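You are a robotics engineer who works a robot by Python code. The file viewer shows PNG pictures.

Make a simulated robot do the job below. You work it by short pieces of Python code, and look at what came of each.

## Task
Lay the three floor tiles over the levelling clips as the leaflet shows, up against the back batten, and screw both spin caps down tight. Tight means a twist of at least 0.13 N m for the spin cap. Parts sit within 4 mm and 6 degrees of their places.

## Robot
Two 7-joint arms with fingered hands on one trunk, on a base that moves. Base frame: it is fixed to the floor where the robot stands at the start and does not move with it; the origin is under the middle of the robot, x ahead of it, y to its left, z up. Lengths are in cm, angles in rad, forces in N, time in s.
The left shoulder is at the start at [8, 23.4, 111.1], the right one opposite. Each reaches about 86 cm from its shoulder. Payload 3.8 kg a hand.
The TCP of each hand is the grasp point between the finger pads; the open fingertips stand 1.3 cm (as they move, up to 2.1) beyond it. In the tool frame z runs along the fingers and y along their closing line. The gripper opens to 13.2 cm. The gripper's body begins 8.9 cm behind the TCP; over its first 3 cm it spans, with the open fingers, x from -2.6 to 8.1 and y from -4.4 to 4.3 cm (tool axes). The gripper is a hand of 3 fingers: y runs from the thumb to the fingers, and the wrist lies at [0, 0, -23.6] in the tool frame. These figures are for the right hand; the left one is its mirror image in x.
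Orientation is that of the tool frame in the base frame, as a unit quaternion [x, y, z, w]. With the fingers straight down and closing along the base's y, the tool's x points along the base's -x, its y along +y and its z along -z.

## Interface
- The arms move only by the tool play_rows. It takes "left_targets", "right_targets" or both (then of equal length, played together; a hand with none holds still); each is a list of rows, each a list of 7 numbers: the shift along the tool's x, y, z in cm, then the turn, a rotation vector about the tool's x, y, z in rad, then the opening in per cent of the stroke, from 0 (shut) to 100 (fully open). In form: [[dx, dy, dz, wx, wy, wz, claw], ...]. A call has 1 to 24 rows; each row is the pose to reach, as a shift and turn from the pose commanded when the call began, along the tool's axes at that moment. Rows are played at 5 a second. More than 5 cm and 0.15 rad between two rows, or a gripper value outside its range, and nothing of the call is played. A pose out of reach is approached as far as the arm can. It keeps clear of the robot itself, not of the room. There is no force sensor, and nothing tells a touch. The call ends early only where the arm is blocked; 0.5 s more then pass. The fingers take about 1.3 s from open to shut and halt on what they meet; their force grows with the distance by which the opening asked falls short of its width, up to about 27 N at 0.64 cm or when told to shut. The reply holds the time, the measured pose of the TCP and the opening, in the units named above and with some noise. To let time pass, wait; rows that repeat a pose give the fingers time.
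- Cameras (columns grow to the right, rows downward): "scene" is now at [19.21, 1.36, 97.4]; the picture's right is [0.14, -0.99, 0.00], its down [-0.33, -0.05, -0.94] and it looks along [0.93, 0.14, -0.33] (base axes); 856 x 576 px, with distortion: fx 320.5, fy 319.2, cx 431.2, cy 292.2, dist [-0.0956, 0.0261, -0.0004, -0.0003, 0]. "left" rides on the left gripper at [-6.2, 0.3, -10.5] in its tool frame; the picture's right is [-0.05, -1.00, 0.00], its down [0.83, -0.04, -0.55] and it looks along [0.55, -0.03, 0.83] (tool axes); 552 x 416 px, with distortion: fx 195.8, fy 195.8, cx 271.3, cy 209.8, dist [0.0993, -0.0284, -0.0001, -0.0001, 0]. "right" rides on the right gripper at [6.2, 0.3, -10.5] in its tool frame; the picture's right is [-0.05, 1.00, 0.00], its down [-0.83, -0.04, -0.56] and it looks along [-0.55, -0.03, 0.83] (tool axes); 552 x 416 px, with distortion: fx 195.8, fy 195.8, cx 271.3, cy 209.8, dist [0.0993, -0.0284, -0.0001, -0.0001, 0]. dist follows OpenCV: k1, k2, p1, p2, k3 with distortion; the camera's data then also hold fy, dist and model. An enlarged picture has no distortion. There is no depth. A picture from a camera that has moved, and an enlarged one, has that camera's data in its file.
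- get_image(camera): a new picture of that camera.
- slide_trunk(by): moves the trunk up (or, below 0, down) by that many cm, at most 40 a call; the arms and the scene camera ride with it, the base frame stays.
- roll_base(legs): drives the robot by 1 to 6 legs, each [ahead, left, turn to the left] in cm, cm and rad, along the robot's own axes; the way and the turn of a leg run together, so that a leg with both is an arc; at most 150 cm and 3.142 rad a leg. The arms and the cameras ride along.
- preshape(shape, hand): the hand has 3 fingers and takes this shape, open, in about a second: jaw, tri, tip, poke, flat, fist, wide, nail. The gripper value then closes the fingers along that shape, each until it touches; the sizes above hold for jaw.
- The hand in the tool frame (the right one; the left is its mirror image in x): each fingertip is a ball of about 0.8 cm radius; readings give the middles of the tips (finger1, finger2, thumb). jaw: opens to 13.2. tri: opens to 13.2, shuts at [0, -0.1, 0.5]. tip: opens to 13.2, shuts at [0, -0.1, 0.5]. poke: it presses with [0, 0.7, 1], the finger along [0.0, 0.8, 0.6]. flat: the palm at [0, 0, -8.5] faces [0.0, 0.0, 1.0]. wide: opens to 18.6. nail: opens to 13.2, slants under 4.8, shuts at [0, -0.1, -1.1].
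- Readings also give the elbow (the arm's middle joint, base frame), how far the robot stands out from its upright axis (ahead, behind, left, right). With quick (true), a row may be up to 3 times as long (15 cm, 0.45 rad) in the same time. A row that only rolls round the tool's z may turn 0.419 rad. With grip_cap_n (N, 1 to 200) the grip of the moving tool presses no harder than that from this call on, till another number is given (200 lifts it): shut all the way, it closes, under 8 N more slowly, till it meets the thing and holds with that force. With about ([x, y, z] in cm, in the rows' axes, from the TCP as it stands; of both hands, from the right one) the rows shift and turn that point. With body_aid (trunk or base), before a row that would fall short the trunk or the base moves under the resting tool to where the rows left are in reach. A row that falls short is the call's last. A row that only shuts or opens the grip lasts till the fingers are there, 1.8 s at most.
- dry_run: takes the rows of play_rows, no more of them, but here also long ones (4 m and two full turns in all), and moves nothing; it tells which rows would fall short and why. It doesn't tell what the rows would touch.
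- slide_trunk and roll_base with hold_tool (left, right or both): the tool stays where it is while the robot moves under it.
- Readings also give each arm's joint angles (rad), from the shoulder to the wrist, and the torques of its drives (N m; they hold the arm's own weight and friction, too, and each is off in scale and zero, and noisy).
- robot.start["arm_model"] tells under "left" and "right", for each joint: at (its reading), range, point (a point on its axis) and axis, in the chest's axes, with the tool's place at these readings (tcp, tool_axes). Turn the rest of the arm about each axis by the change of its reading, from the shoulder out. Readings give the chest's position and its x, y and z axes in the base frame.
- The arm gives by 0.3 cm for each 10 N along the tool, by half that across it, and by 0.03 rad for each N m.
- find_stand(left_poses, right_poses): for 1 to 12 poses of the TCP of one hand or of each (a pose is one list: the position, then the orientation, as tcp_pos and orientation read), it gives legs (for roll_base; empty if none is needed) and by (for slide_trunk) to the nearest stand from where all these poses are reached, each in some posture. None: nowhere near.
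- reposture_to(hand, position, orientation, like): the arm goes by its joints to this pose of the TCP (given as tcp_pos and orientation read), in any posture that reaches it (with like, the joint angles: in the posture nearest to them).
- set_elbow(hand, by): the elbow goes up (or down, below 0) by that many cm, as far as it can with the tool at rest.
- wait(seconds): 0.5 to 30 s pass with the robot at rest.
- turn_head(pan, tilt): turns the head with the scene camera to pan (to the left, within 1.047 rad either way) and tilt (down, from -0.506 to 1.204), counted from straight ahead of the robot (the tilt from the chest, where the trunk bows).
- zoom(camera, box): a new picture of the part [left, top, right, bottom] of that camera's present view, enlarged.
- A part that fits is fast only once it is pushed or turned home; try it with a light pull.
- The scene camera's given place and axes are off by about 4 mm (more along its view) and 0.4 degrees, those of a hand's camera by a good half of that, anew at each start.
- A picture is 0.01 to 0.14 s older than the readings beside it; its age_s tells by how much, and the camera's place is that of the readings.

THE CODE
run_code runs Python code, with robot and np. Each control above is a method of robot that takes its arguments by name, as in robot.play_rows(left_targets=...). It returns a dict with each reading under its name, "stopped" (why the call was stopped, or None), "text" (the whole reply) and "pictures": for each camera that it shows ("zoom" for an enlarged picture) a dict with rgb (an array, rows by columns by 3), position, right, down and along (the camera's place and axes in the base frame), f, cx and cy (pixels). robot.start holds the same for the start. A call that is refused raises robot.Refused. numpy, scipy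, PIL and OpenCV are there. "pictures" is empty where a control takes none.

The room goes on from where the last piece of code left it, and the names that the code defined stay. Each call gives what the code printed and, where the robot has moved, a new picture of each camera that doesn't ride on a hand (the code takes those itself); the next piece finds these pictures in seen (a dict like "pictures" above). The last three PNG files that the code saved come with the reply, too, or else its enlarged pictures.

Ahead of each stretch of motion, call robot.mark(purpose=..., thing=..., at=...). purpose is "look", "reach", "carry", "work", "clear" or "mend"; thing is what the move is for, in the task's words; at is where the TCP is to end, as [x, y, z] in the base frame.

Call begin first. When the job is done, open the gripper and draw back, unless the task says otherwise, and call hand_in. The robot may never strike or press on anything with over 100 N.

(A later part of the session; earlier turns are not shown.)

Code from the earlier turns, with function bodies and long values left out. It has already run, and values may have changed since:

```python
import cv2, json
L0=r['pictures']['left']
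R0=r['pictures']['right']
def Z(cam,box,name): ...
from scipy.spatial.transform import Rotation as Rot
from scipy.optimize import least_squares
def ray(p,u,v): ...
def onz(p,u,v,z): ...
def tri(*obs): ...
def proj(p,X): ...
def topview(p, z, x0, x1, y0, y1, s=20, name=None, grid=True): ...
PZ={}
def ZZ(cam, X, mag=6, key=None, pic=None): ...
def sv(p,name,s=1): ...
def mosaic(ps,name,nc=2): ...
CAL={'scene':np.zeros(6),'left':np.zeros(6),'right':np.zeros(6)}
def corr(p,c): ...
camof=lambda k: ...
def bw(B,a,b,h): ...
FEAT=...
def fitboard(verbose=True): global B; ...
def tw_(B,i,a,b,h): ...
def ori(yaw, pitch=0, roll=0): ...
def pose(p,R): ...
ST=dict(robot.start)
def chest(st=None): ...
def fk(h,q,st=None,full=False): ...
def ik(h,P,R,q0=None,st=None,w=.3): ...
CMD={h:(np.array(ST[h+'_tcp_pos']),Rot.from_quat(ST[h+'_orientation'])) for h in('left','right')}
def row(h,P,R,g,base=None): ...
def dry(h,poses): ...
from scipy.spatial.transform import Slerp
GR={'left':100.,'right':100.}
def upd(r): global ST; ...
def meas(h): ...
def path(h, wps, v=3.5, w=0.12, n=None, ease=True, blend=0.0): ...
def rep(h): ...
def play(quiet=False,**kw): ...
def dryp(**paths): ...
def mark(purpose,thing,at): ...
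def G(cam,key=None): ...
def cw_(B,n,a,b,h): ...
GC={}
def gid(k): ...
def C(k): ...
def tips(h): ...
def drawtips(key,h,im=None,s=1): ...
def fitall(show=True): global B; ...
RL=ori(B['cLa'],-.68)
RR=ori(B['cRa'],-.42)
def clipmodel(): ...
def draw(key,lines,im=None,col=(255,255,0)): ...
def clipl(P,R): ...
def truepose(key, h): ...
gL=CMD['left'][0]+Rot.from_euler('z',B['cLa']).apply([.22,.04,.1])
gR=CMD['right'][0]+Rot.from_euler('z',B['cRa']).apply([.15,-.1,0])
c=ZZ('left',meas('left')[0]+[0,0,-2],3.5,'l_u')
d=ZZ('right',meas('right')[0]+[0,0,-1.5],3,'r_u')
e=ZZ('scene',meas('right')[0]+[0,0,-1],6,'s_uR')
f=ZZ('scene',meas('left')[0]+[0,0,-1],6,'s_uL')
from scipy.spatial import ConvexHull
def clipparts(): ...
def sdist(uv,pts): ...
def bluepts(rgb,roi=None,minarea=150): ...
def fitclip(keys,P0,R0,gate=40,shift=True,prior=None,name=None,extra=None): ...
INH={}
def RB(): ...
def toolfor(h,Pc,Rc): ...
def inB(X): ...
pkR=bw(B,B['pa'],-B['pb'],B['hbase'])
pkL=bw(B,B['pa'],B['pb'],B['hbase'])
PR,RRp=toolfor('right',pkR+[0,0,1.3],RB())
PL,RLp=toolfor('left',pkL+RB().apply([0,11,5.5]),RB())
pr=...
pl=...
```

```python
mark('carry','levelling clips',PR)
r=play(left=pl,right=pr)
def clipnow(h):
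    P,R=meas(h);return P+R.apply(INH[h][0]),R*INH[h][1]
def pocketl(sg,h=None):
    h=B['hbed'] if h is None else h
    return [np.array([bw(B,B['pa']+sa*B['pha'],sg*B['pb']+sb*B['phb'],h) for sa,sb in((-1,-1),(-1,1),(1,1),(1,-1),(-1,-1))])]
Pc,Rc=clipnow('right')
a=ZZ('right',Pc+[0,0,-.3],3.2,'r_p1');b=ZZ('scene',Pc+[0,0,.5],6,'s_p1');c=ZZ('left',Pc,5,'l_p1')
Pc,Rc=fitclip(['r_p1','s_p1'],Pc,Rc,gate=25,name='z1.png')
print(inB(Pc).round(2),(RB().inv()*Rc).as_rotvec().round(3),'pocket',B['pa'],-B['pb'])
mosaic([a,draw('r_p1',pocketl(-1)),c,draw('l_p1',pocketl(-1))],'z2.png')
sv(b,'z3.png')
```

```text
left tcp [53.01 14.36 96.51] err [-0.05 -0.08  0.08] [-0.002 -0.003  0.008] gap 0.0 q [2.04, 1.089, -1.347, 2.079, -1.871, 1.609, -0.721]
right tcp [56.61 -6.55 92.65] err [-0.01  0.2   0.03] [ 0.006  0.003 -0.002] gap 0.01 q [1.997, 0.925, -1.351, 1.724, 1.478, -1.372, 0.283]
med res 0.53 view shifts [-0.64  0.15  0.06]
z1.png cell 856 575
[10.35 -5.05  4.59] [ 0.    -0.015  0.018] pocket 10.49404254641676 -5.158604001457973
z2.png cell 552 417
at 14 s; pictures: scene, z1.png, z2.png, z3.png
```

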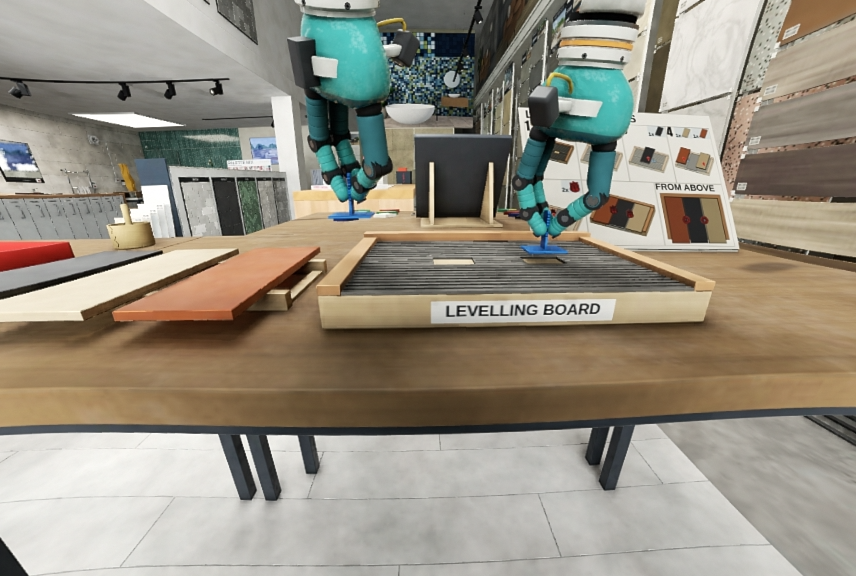

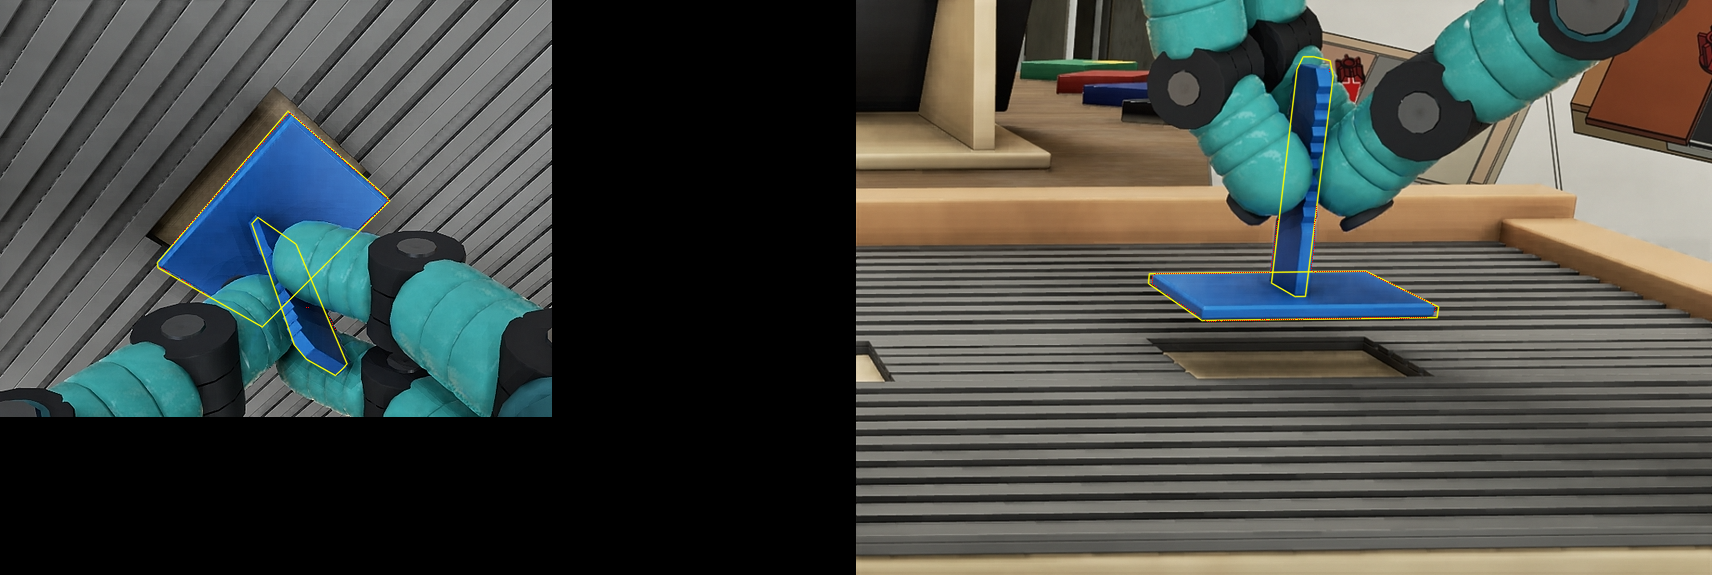

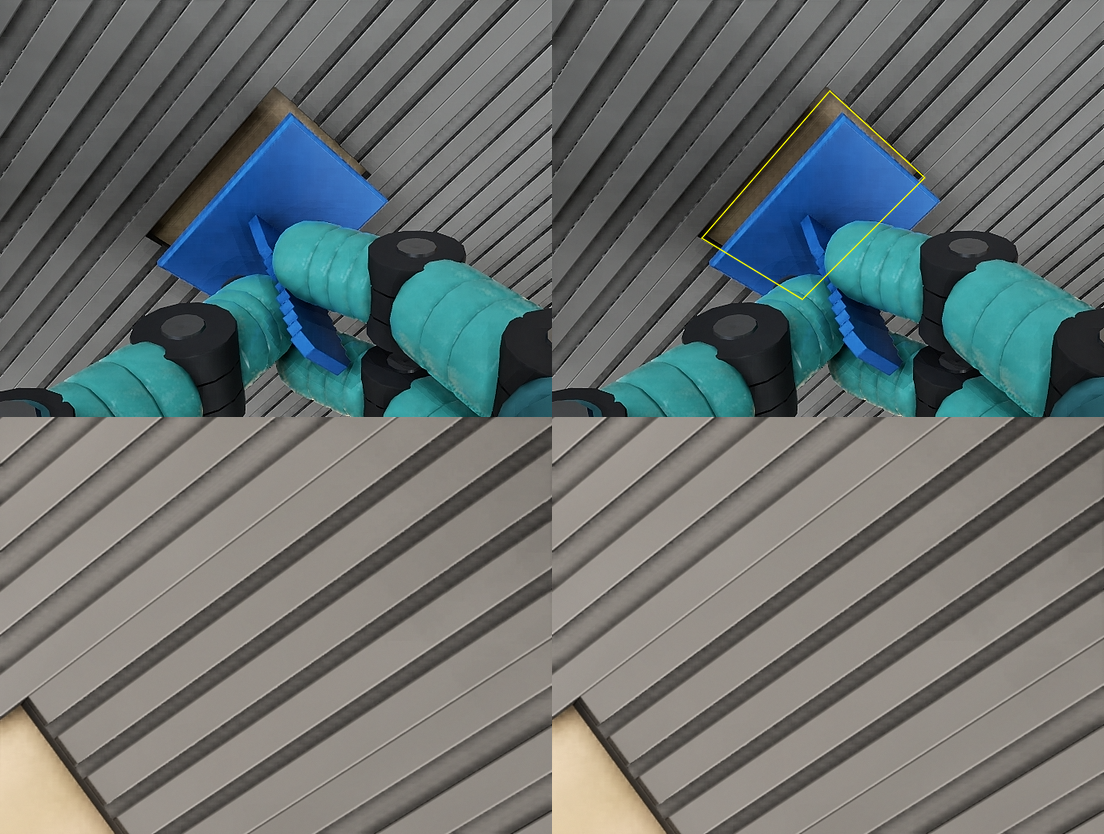

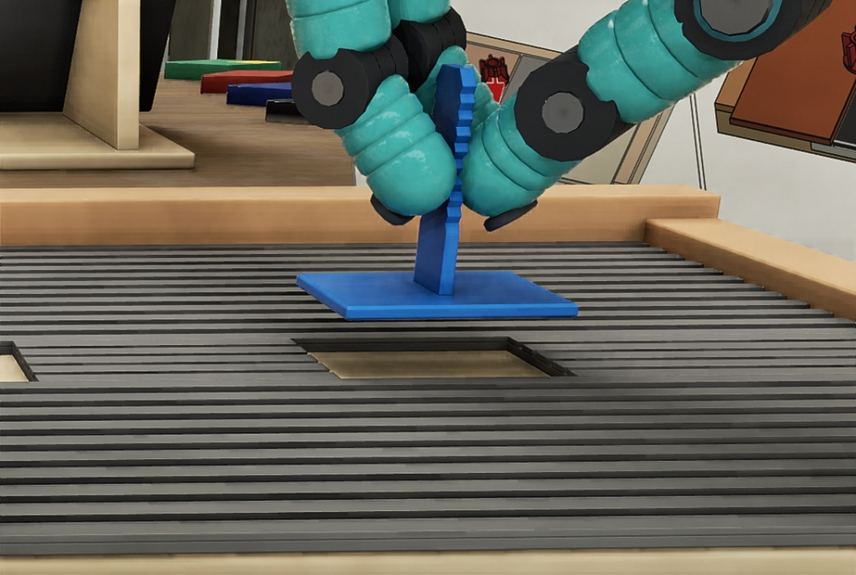

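```python
def clippt(n):
    if n=='top': return np.array([0,0,4.5])
    return np.array([1.6*(1 if n[0]=='B' else -1),2.2*(1 if n[1]=='L' else -1),.2*(n[2]=='t')])
def joint(bobs,oobs,P0,R0,pt=clippt,prior=(1,1,1,.2,.2,.2),sg=(.08,.002),store=True):
    keys=sorted({o[0] for o in bobs+oobs});gs=sorted({gid(k) for k in keys})
    def res(x,sh=False):
        P=P0+x[:3];R=Rot.from_rotvec(x[3:6])*R0;gc=dict(zip(gs,x[6:].reshape(-1,6)));r=[]
        cams={k:corr(PZ[k],CAL[camof(k)]+gc[gid(k)]) for k in keys}
        for k,f,u,v in bobs: r+=list((proj(cams[k],FEAT[f](B))[0]-[u,v])/1.2)
        for k,f,u,v in oobs: r+=list((proj(cams[k],P+R.apply(pt(f)))[0]-[u,v])/1.2)
        if sh: print([(o[:2],(np.array(r[2*i:2*i+2])*1.2).round(1).tolist()) for i,o in enumerate(bobs+oobs) if np.abs(r[2*i:2*i+2]).max()>1.5])
        r+=list(x[:6]/np.array(prior))
        for g in gs: r+=list(gc[g]/np.array([sg[0]]*3+[sg[1]]*3))
        return np.array(r)
    s=least_squares(res,np.zeros(6+6*len(gs)),loss='soft_l1',f_scale=2,x_scale='jac');res(s.x,True)
    if store:
        for g,c in zip(gs,s.x[6:].reshape(-1,6)): GC[g]=c
    sd=np.sqrt(np.diag(np.linalg.pinv(s.jac.T@s.jac)))
    P=P0+s.x[:3];R=Rot.from_rotvec(s.x[3:6])*R0
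    print('in board',inB(P).round(3),(RB().inv()*R).as_rotvec().round(3),'sd',sd[:6].round(3),'gc',s.x[6:].round(3).tolist())
    return P,R
bobs=[('s_p1','PRbl',291,339),('s_p1','PRbr',507,337),('s_p1','PRfr',577,376),('s_p1','PLbr',13,342),('s_p1','PLfr',38,381),('s_p1','BRf',720,197),('s_p1','BRs',646,220),('r_p1','PRfl',275,87),('r_p1','PRfr',145,237),('r_p1','PRbl',371,175)]
oobs=[('s_p1','BLt',296,273),('s_p1','BRt',511,271),('s_p1','FRt',579,304),('s_p1','FLt',348,306),('s_p1','FLb',348,319),('s_p1','FRb',578,316),('s_p1','top',456,65),('r_p1','FLb',289,112),('r_p1','BLt',389,202),('r_p1','FRt',158,266)]
Pc,Rc=joint(bobs,oobs,*clipnow('right'))
print('predicted',inB(clipnow('right')[0]).round(2),'pocket',B['pa'],-B['pb'],B['hbase'],B['hbed'])
```

```text
[(('s_p1', 'BRf'), [1.9, -0.5]), (('s_p1', 'FLt'), [-0.3, 1.9])]
in board [10.498 -5.091  4.498] [-0.006 -0.006  0.004] sd [0.029 0.014 0.017 0.004 0.007 0.005] gc [0.044, 0.022, 0.096, -0.0, 0.0, 0.0, -0.039, 0.044, -0.063, 0.001, 0.0, -0.0]
predicted [10.51 -4.94  4.39] pocket 10.49404254641676 -5.158604001457973 3.0513652509256377 3.3262148565462804
at 14 s; pictures: none, as the robot has not moved
```

```python
def nudge(h,d,rv=(0,0,0),about=None,n=3,g=None,**kw):
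    # d, rv in board axes
    P,R=CMD[h];D=Rot.from_rotvec(RB().apply(rv))
    if about is not None: P=np.array(about)+D.apply(P-np.array(about))
    return play(**{h:path(h,[(P+RB().apply(d),D*R,GR[h] if g is None else g)],n=n)},**kw)
r=nudge('right',[0,-.08,-.95],[.005,.004,-.004],about=Pc,n=4)
Pc2=Pc+RB().apply([0,-.08,-.95])
a=ZZ('right',Pc2,4.2,'r_p2');b=ZZ('scene',Pc2+[0,0,1.5],6,'s_p2')
sv(a,'z1.png',2);sv(b,'z2.png')
```

```text
right tcp [56.61 -6.73 91.68] err [-0.04  0.11  0.02] [0.    0.001 0.002] gap 0.01 q [1.981, 0.925, -1.356, 1.73, 1.464, -1.361, 0.288]
at 15 s; pictures: scene, z1.png, z2.png
```

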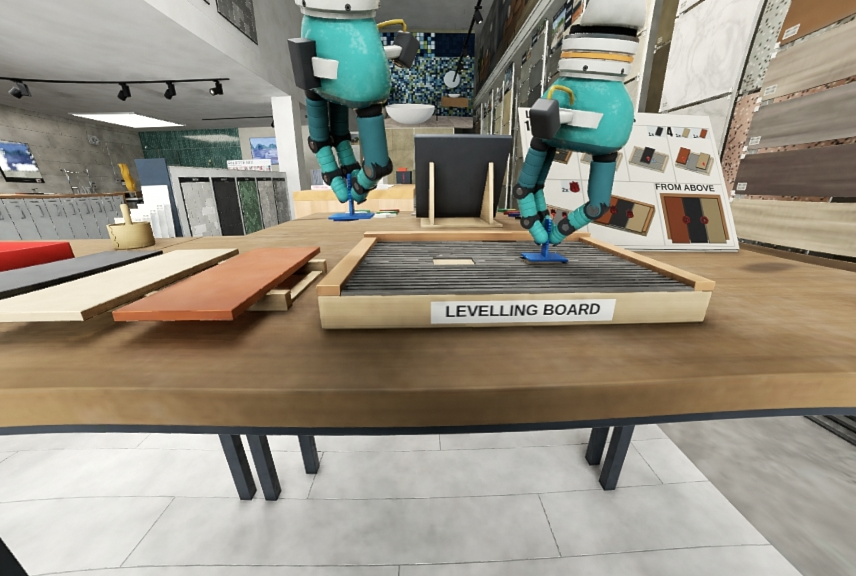

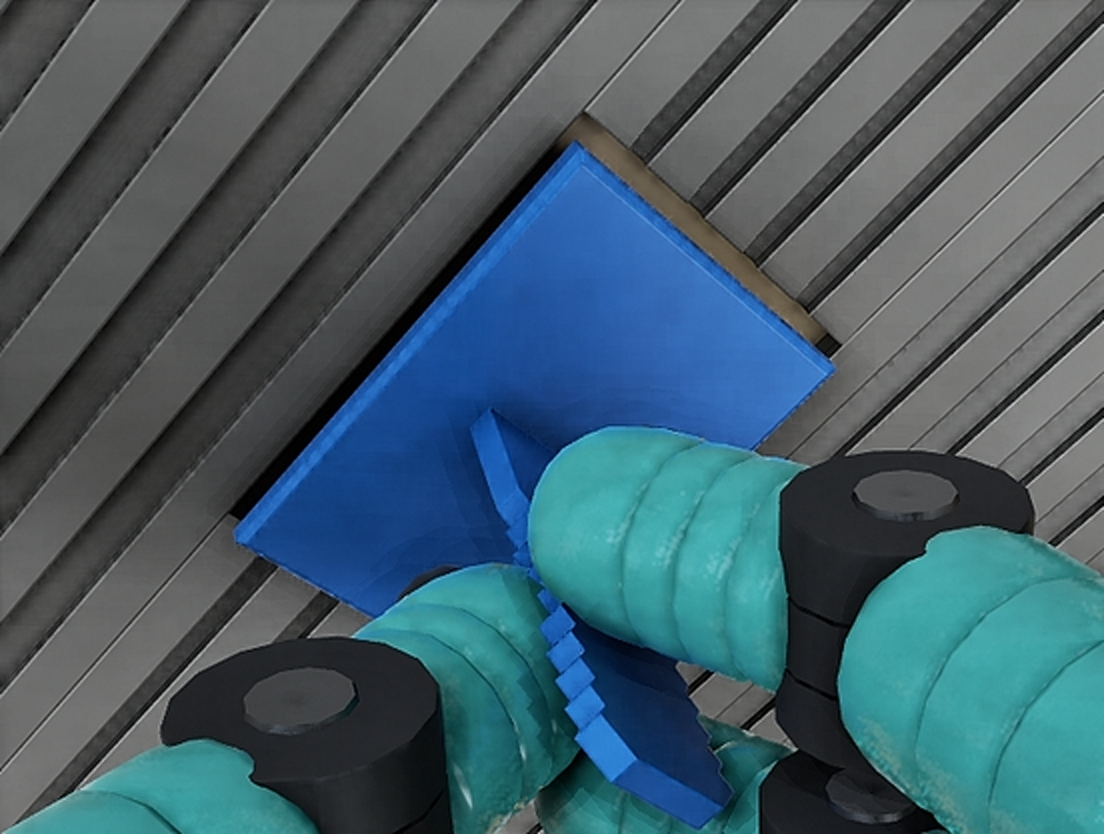

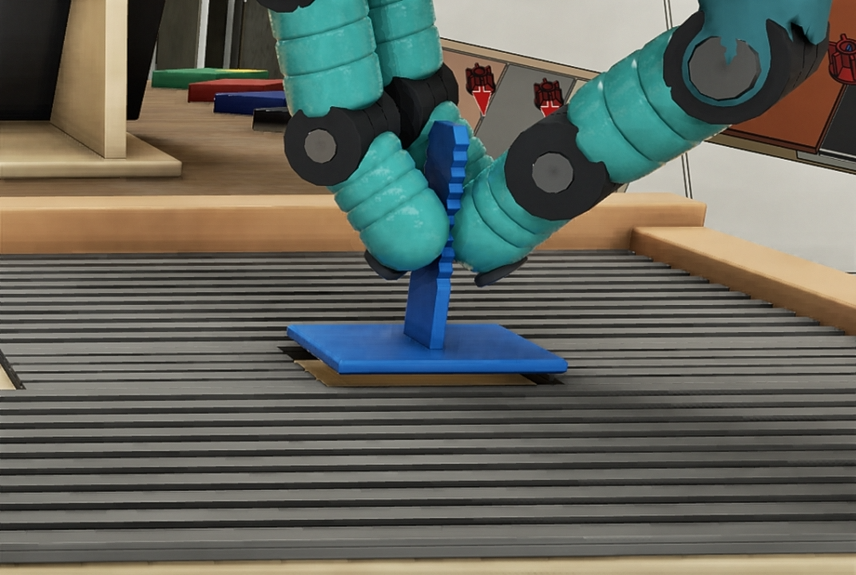

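```python
def h2(u,v,s=2): return ((u+.5)/s-.5,(v+.5)/s-.5)
bobs=[('s_p2','PRbl',276,348),('s_p2','PRfr',564,384),('s_p2','PLfr',25,389),('s_p2','BRf',706,206),('s_p2','BRs',632,229),('r_p2','PRfl',*h2(584,111)),('r_p2','PRfr',*h2(229,514)),('r_p2','PRbl',*h2(841,346))]
oobs=[('s_p2','BLt',286,325),('s_p2','BRt',499,323),('s_p2','FRt',568,360),('s_p2','FLb',338,374),('s_p2','FRb',567,372),('s_p2','top',447,121),('r_p2','FLb',*h2(576,140)),('r_p2','BLt',*h2(837,370)),('r_p2','FRt',*h2(234,540)),('r_p2','FLt',*h2(584,160))]
Pc,Rc=joint(bobs,oobs,Pc2,RB())
```

```text
[(('r_p2', 'BLt'), [-0.6, 1.9]), (('r_p2', 'FRt'), [0.9, 1.9]), (('r_p2', 'FLt'), [-0.7, -5.0])]
in board [10.415 -5.23   3.604] [-0.003 -0.007  0.006] sd [0.024 0.013 0.018 0.004 0.007 0.005] gc [0.066, 0.004, 0.065, -0.0, 0.001, -0.0, -0.015, 0.044, 0.01, 0.001, 0.001, -0.001]
at 15 s; pictures: none, as the robot has not moved
```

```python
P,R=CMD['right'];d=RB().apply([.06,.06,0])
r=play(right=[(P+d+[0,0,-z],R,0) for z in(.05,.2,.38,.55)])
Pc3=Pc+d+[0,0,-.55]
a=ZZ('right',Pc3,4.2,'r_p3');b=ZZ('scene',Pc3+[0,0,1.5],6,'s_p3')
sv(a,'z1.png',2);sv(b,'z2.png')
```

```text
right tcp [56.55 -6.64 91.13] err [-0.15  0.13  0.02] [ 0.002 -0.002  0.002] gap 0.01 q [1.972, 0.92, -1.36, 1.728, 1.456, -1.354, 0.29]
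at 16 s; pictures: scene, z1.png, z2.png
```

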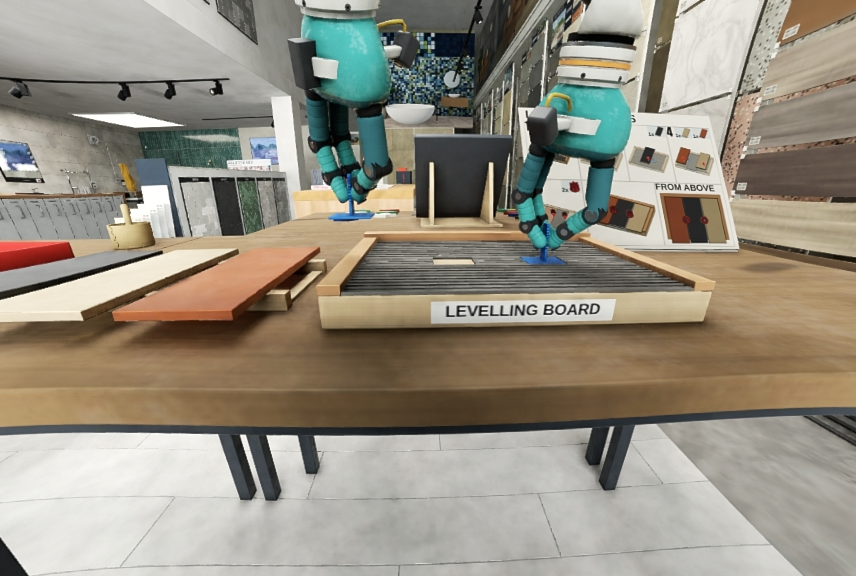

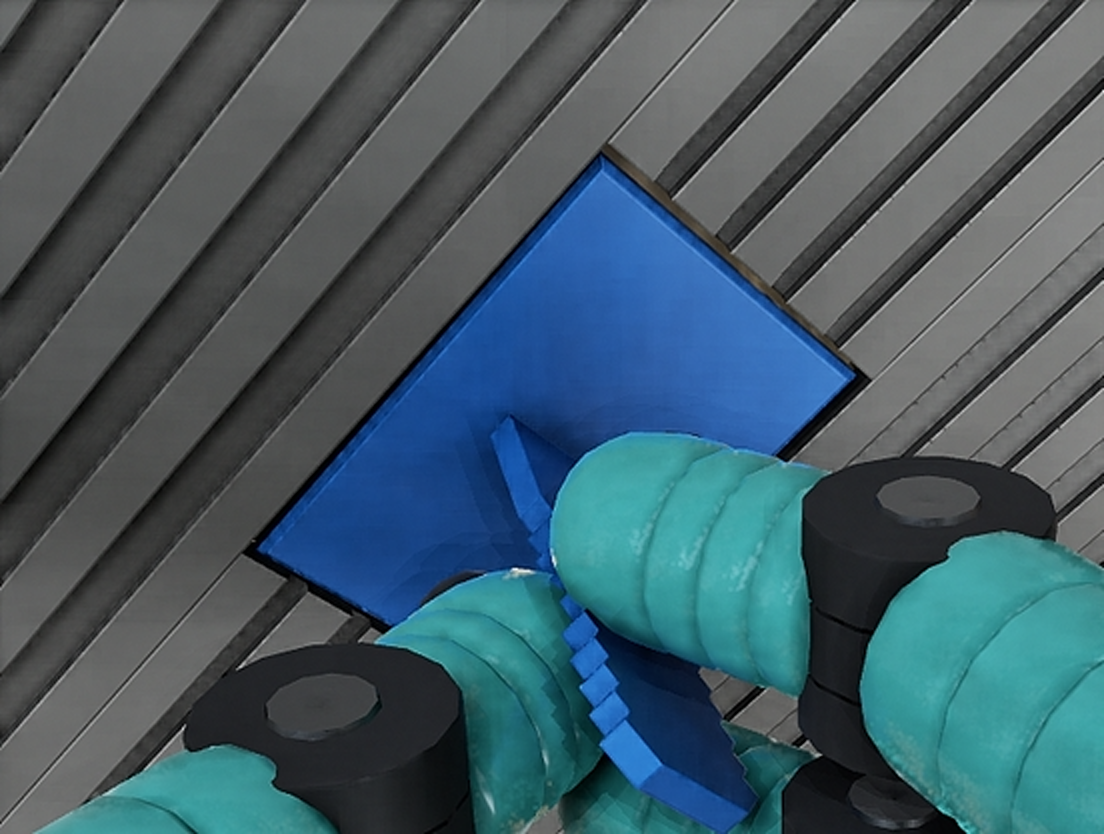

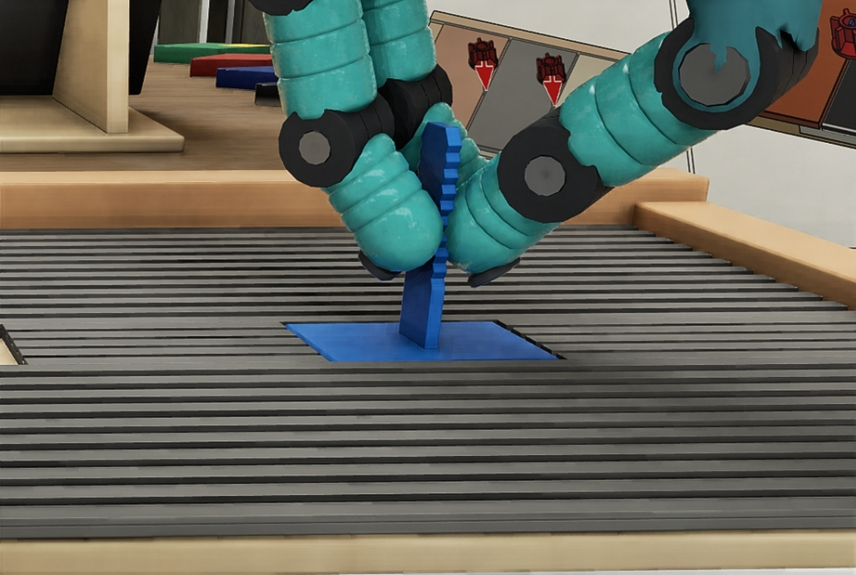

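```python
P,R=CMD['right']
WR=np.array([52.,-33.,103.]);RW=ori(1.55)
mark('clear','right levelling clip',WR)
r=play(right=[(P,R,5),(P,R,12),(P,R,20),(P+[0,0,.6],R,24),(P+[0,0,2],R,28),(P+[0,0,4],R,32)])
b=ZZ('scene',pkR+[0,0,2],6,'s_p4');sv(b,'z1.png')
Pc,Rc=clipnow('left')
a=ZZ('left',Pc,3.2,'l_w');b=ZZ('scene',Pc+[0,0,1],6,'s_w')
Pc,Rc=fitclip(['l_w','s_w'],Pc,Rc,gate=25,name='z2.png',shift=False)
P,R=meas('left');print(R.inv().apply(Pc-P).round(2),INH['left'][0].round(2),(RB().inv()*Rc).as_rotvec().round(3))
```

```text
right tcp [56.81 -6.61 95.07] err [ 0.11  0.16 -0.04] [0.    0.001 0.002] gap 4.14 q [2.025, 0.93, -1.318, 1.703, 1.515, -1.419, 0.26]
med res 0.4 view shifts [0.  0.1 0. ]
z2.png cell 856 575
[ 1.26 -0.93  2.83] [ 1.12 -0.85  2.59] [ 0.003 -0.034 -0.002]
at 19 s; pictures: scene, z1.png, z2.png
```

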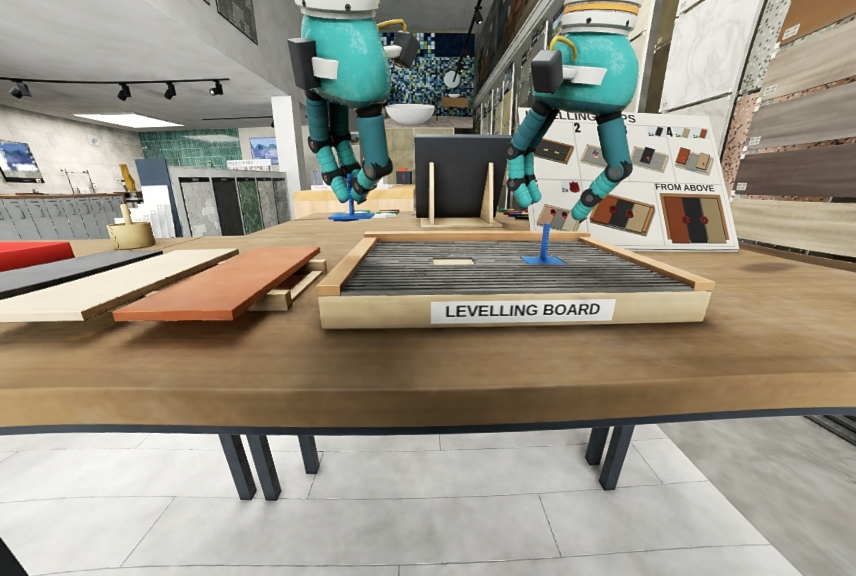

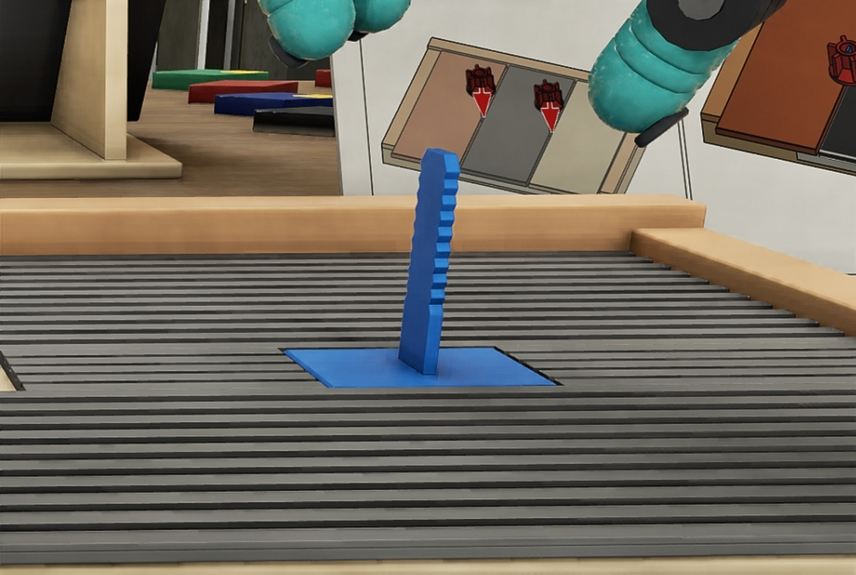

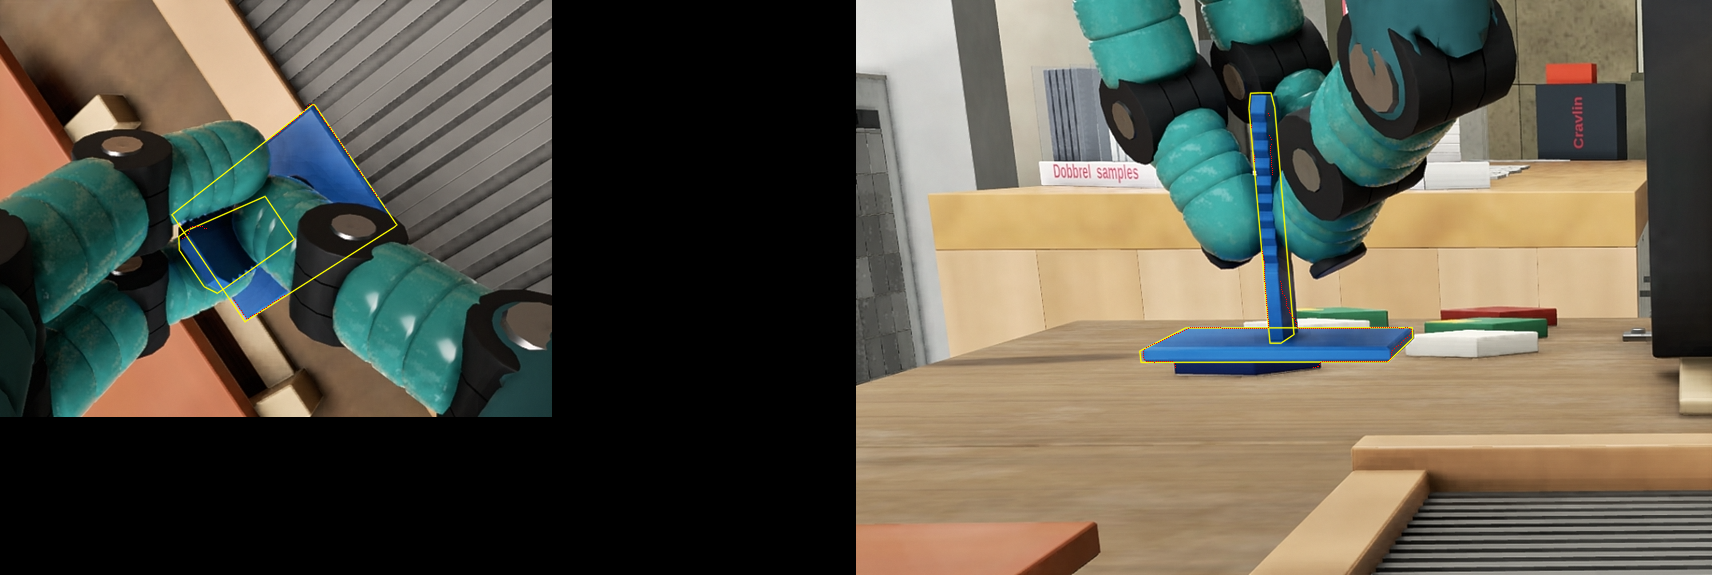

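```python
P,R=meas('left');INH['left']=(R.inv().apply(Pc-P),R.inv()*Rc)
def campic(h,P,R):
    s=1 if h=='right' else -1
    base=R0 if h=='right' else L0
    P0_,R0_=np.array(robot.start[h+'_tcp_pos']),Rot.from_quat(robot.start[h+'_orientation'])
    D=R*R0_.inv();q=dict(base);q['position']=P+D.apply(base['position']-P0_)
    for k in('right','down','along'): q[k]=D.apply(base[k])
    return q
WR=np.array([55.,-32.,102.]);RW=ori(1.6,-.35)
q=campic('right',WR,RW);print(q['position'],proj(q,[pkL,pkR,bw(B,23,15,4),bw(B,23,-15,4),bw(B,-2,15,4),bw(B,-2,-15,4)]).round(),ik('right',WR,RW))
PL,RLp=toolfor('left',pkL+[0,0,.95],RB())
pr=path('right',[(CMD['right'][0]+[-.5,-8,4],Slerp([0,1],Rot.concatenate([CMD['right'][1],RW]))(.25),50),(WR,RW,100)],n=20,blend=1.5)
pl=[(CMD['left'][0],CMD['left'][1],0)]*6+path('left',[(PL+[0,1.5,1.5],RLp,0),(PL,RLp,0)],n=14,blend=.5)
print(dryp(left=pl,right=pr)[:300])
```

```text
[ 54.8557446  -41.36680383 109.73202925] [[273. 247.]
 [264. 226.]
 [237. 269.]
 [181. 210.]
 [324. 261.]
 [328. 190.]] (array([ 1.71,  1.38, -0.88,  1.36,  1.95, -1.75, -2.68]), 0.01)
every row is in reach
left fingertips at the last pose, as now bent (base frame): [[56.5, 3.2, 92.1], [54.7, 4.7, 91.5], [55.0, 3.1, 91.5]]
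right fingertips at the last pose, as now bent (base frame): [[52.2, -32.9, 101.1], [52.1, -30.6, 101.8], [58.0, -31.7, 101.6]]
at 19 s; pictures: scene
```

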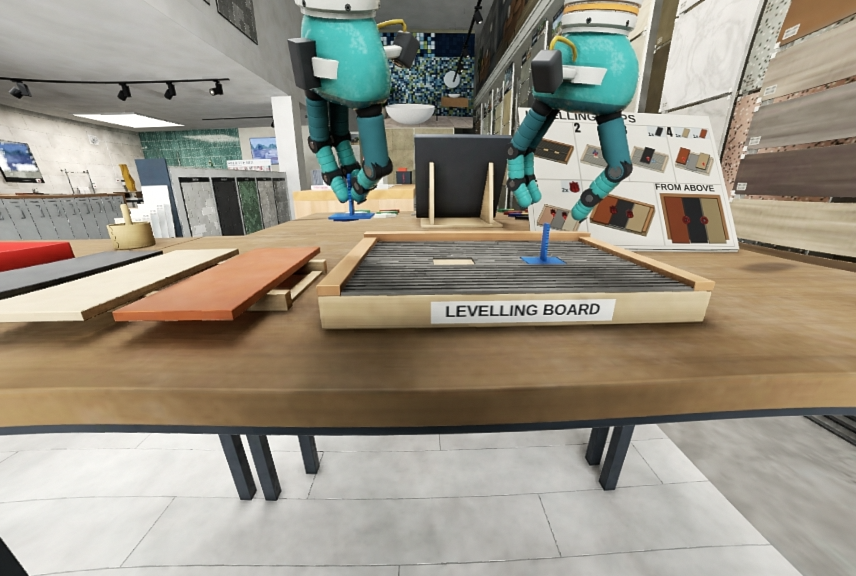

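```python
WR=np.array([52.,-31.,102.]);RW=ori(1.4,-.3)
pr=path('right',[(CMD['right'][0]+[-.5,-8,4],Slerp([0,1],Rot.concatenate([CMD['right'][1],RW]))(.3),50),(WR,RW,100)],n=19,blend=1.5)
pl=[(CMD['left'][0],CMD['left'][1],0)]*6+path('left',[(PL+[0,1.5,1.5],RLp,0),(PL,RLp,0)],n=13,blend=.5)
mark('carry','left levelling clip',PL)
r=play(left=pl,right=pr)
Pc,Rc=clipnow('left')
a=ZZ('left',Pc,4,'l_q1');b=ZZ('scene',Pc+[0,0,1],6,'s_q1');c=ZZ('right',Pc+[0,0,.5],6,'r_q1')
sv(a,'z1.png',2);sv(b,'z2.png');sv(c,'z3.png',2)
```

```text
left tcp [55.09  3.3  91.99] err [ 0.01 -0.29 -0.17] [-0.002  0.005 -0.   ] gap 0.0 q [2.049, 0.724, -1.419, 1.785, -1.908, 1.585, -0.644]
right tcp [ 52.15 -30.8  102.02] err [0.15 0.2  0.02] [ 0.001  0.002 -0.002] gap 13.09 q [1.791, 1.524, -1.044, 1.609, 1.995, -1.593, -2.389]
at 23 s; pictures: scene, z1.png, z2.png, z3.png
```

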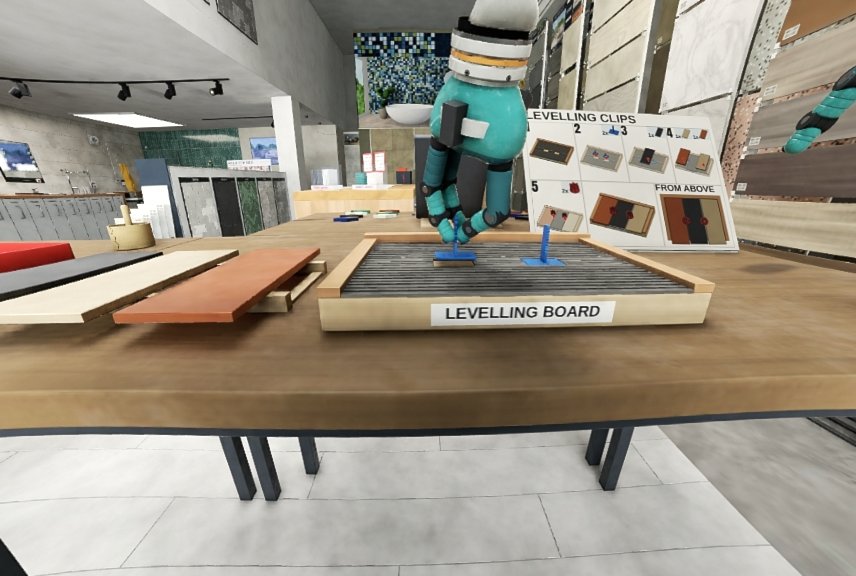

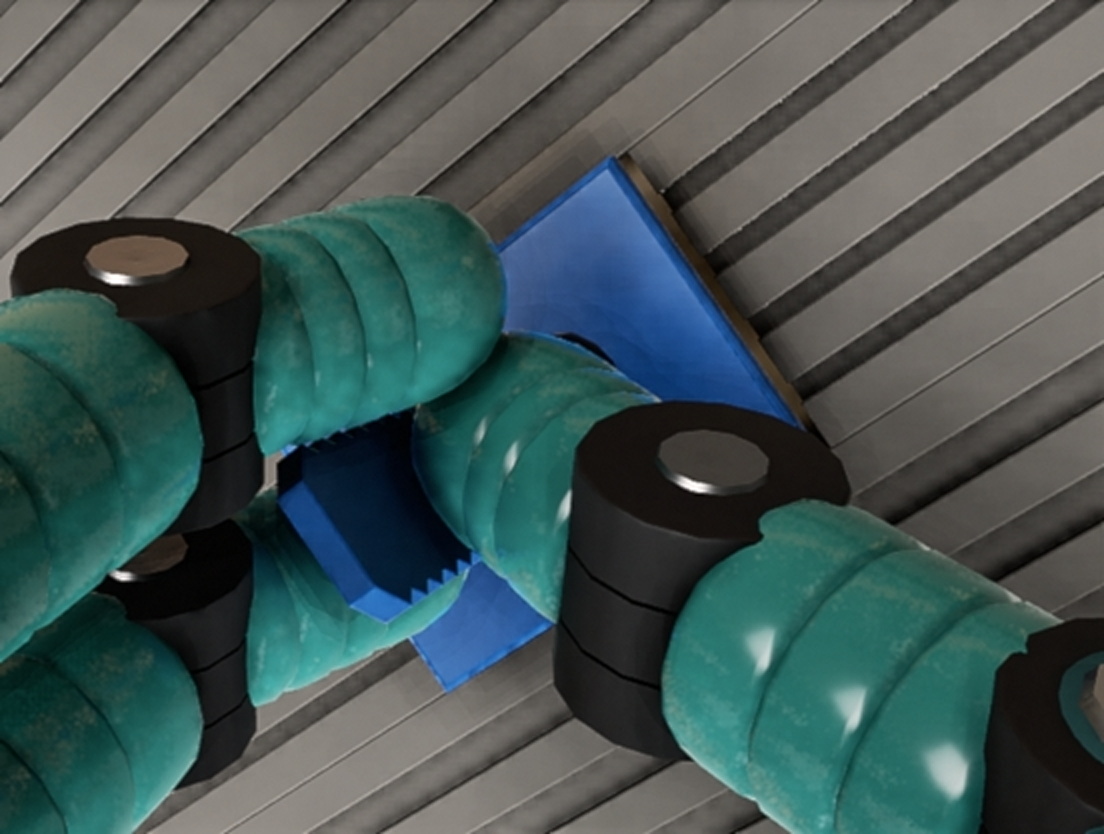

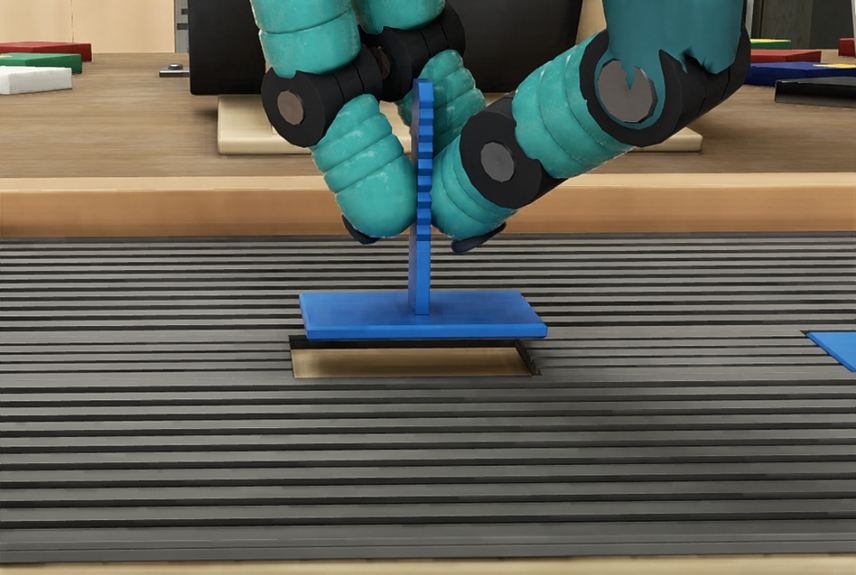

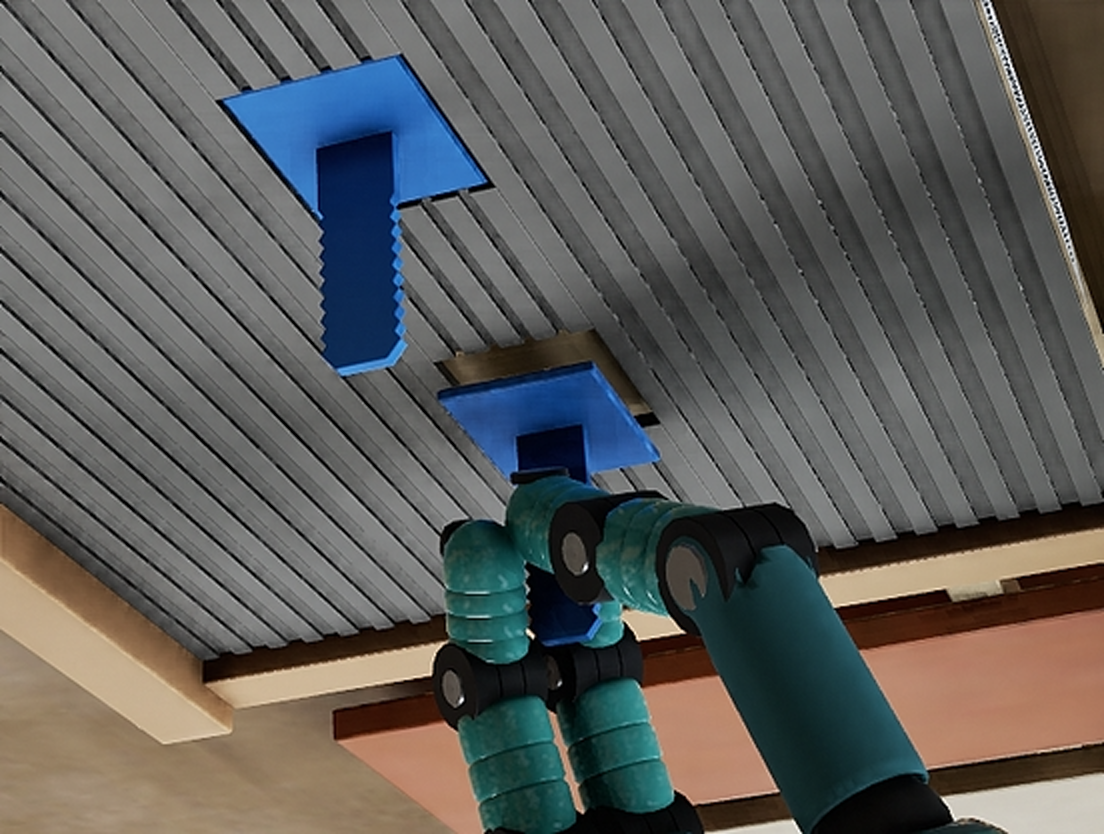

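```python
bobs=[('s_q1','PLbl',289,336),('s_q1','PLfr',541,375),('s_q1','PLfl',293,378),('s_q1','PRbl',803,331)]+[('r_q1',f,*h2(u,v)) for f,u,v in[('PLbr',434,363),('PLfr',592,328),('PLfl',660,424),('PRbr',217,101),('PRfr',401,52),('PRfl',496,187),('BLs',203,683),('BLb',164,744)]]+[('l_q1','PLbr',*h2(624,153)),('l_q1','PLfr',*h2(829,448))]
oobs=[('s_q1','BLt',299,293),('s_q1','BRt',519,291),('s_q1','FRt',548,325),('s_q1','FRb',548,337),('s_q1','FLb',306,339),('s_q1','top',424,79)]+[('r_q1',f,*h2(u,v)) for f,u,v in[('BRb',438,392),('FRb',590,361),('FLt',659,460),('BRt',438,403)]]+[('l_q1','BRt',*h2(610,157)),('l_q1','FLt',*h2(448,692))]
Pc,Rc=joint(bobs,oobs,*clipnow('left'))
print('predicted',inB(clipnow('left')[0]).round(2))
```

```text
[(('s_q1', 'PRbl'), [-2.4, 0.0])]
in board [10.486  5.015  4.021] [0.001 0.01  0.011] sd [0.018 0.014 0.015 0.004 0.006 0.005] gc [0.024, 0.1, 0.009, -0.001, 0.0, 0.0, 0.034, -0.037, -0.035, -0.001, 0.001, -0.001, 0.022, 0.0, 0.058, 0.0, -0.001, -0.0]
predicted [10.44  4.87  3.83]
at 23 s; pictures: none, as the robot has not moved
```

```python
r=nudge('left',[0,.16,-.5],[0,-.008,-.01],about=Pc,n=3)
Pc2=Pc+RB().apply([0,.16,-.5])
a=ZZ('left',Pc2,4,'l_q2');b=ZZ('scene',Pc2+[0,0,1],6,'s_q2');c=ZZ('right',Pc2+[0,0,.5],6,'r_q2')
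sv(b,'z2.png');sv(c,'z3.png',2);sv(a,'z1.png',2)
```

```text
left tcp [55.27  3.67 91.59] err [ 0.25 -0.07 -0.07] [-0.003  0.003  0.002] gap 0.0 q [2.04, 0.73, -1.426, 1.798, -1.925, 1.576, -0.642]
at 24 s; pictures: scene, z2.png, z3.png, z1.png
```

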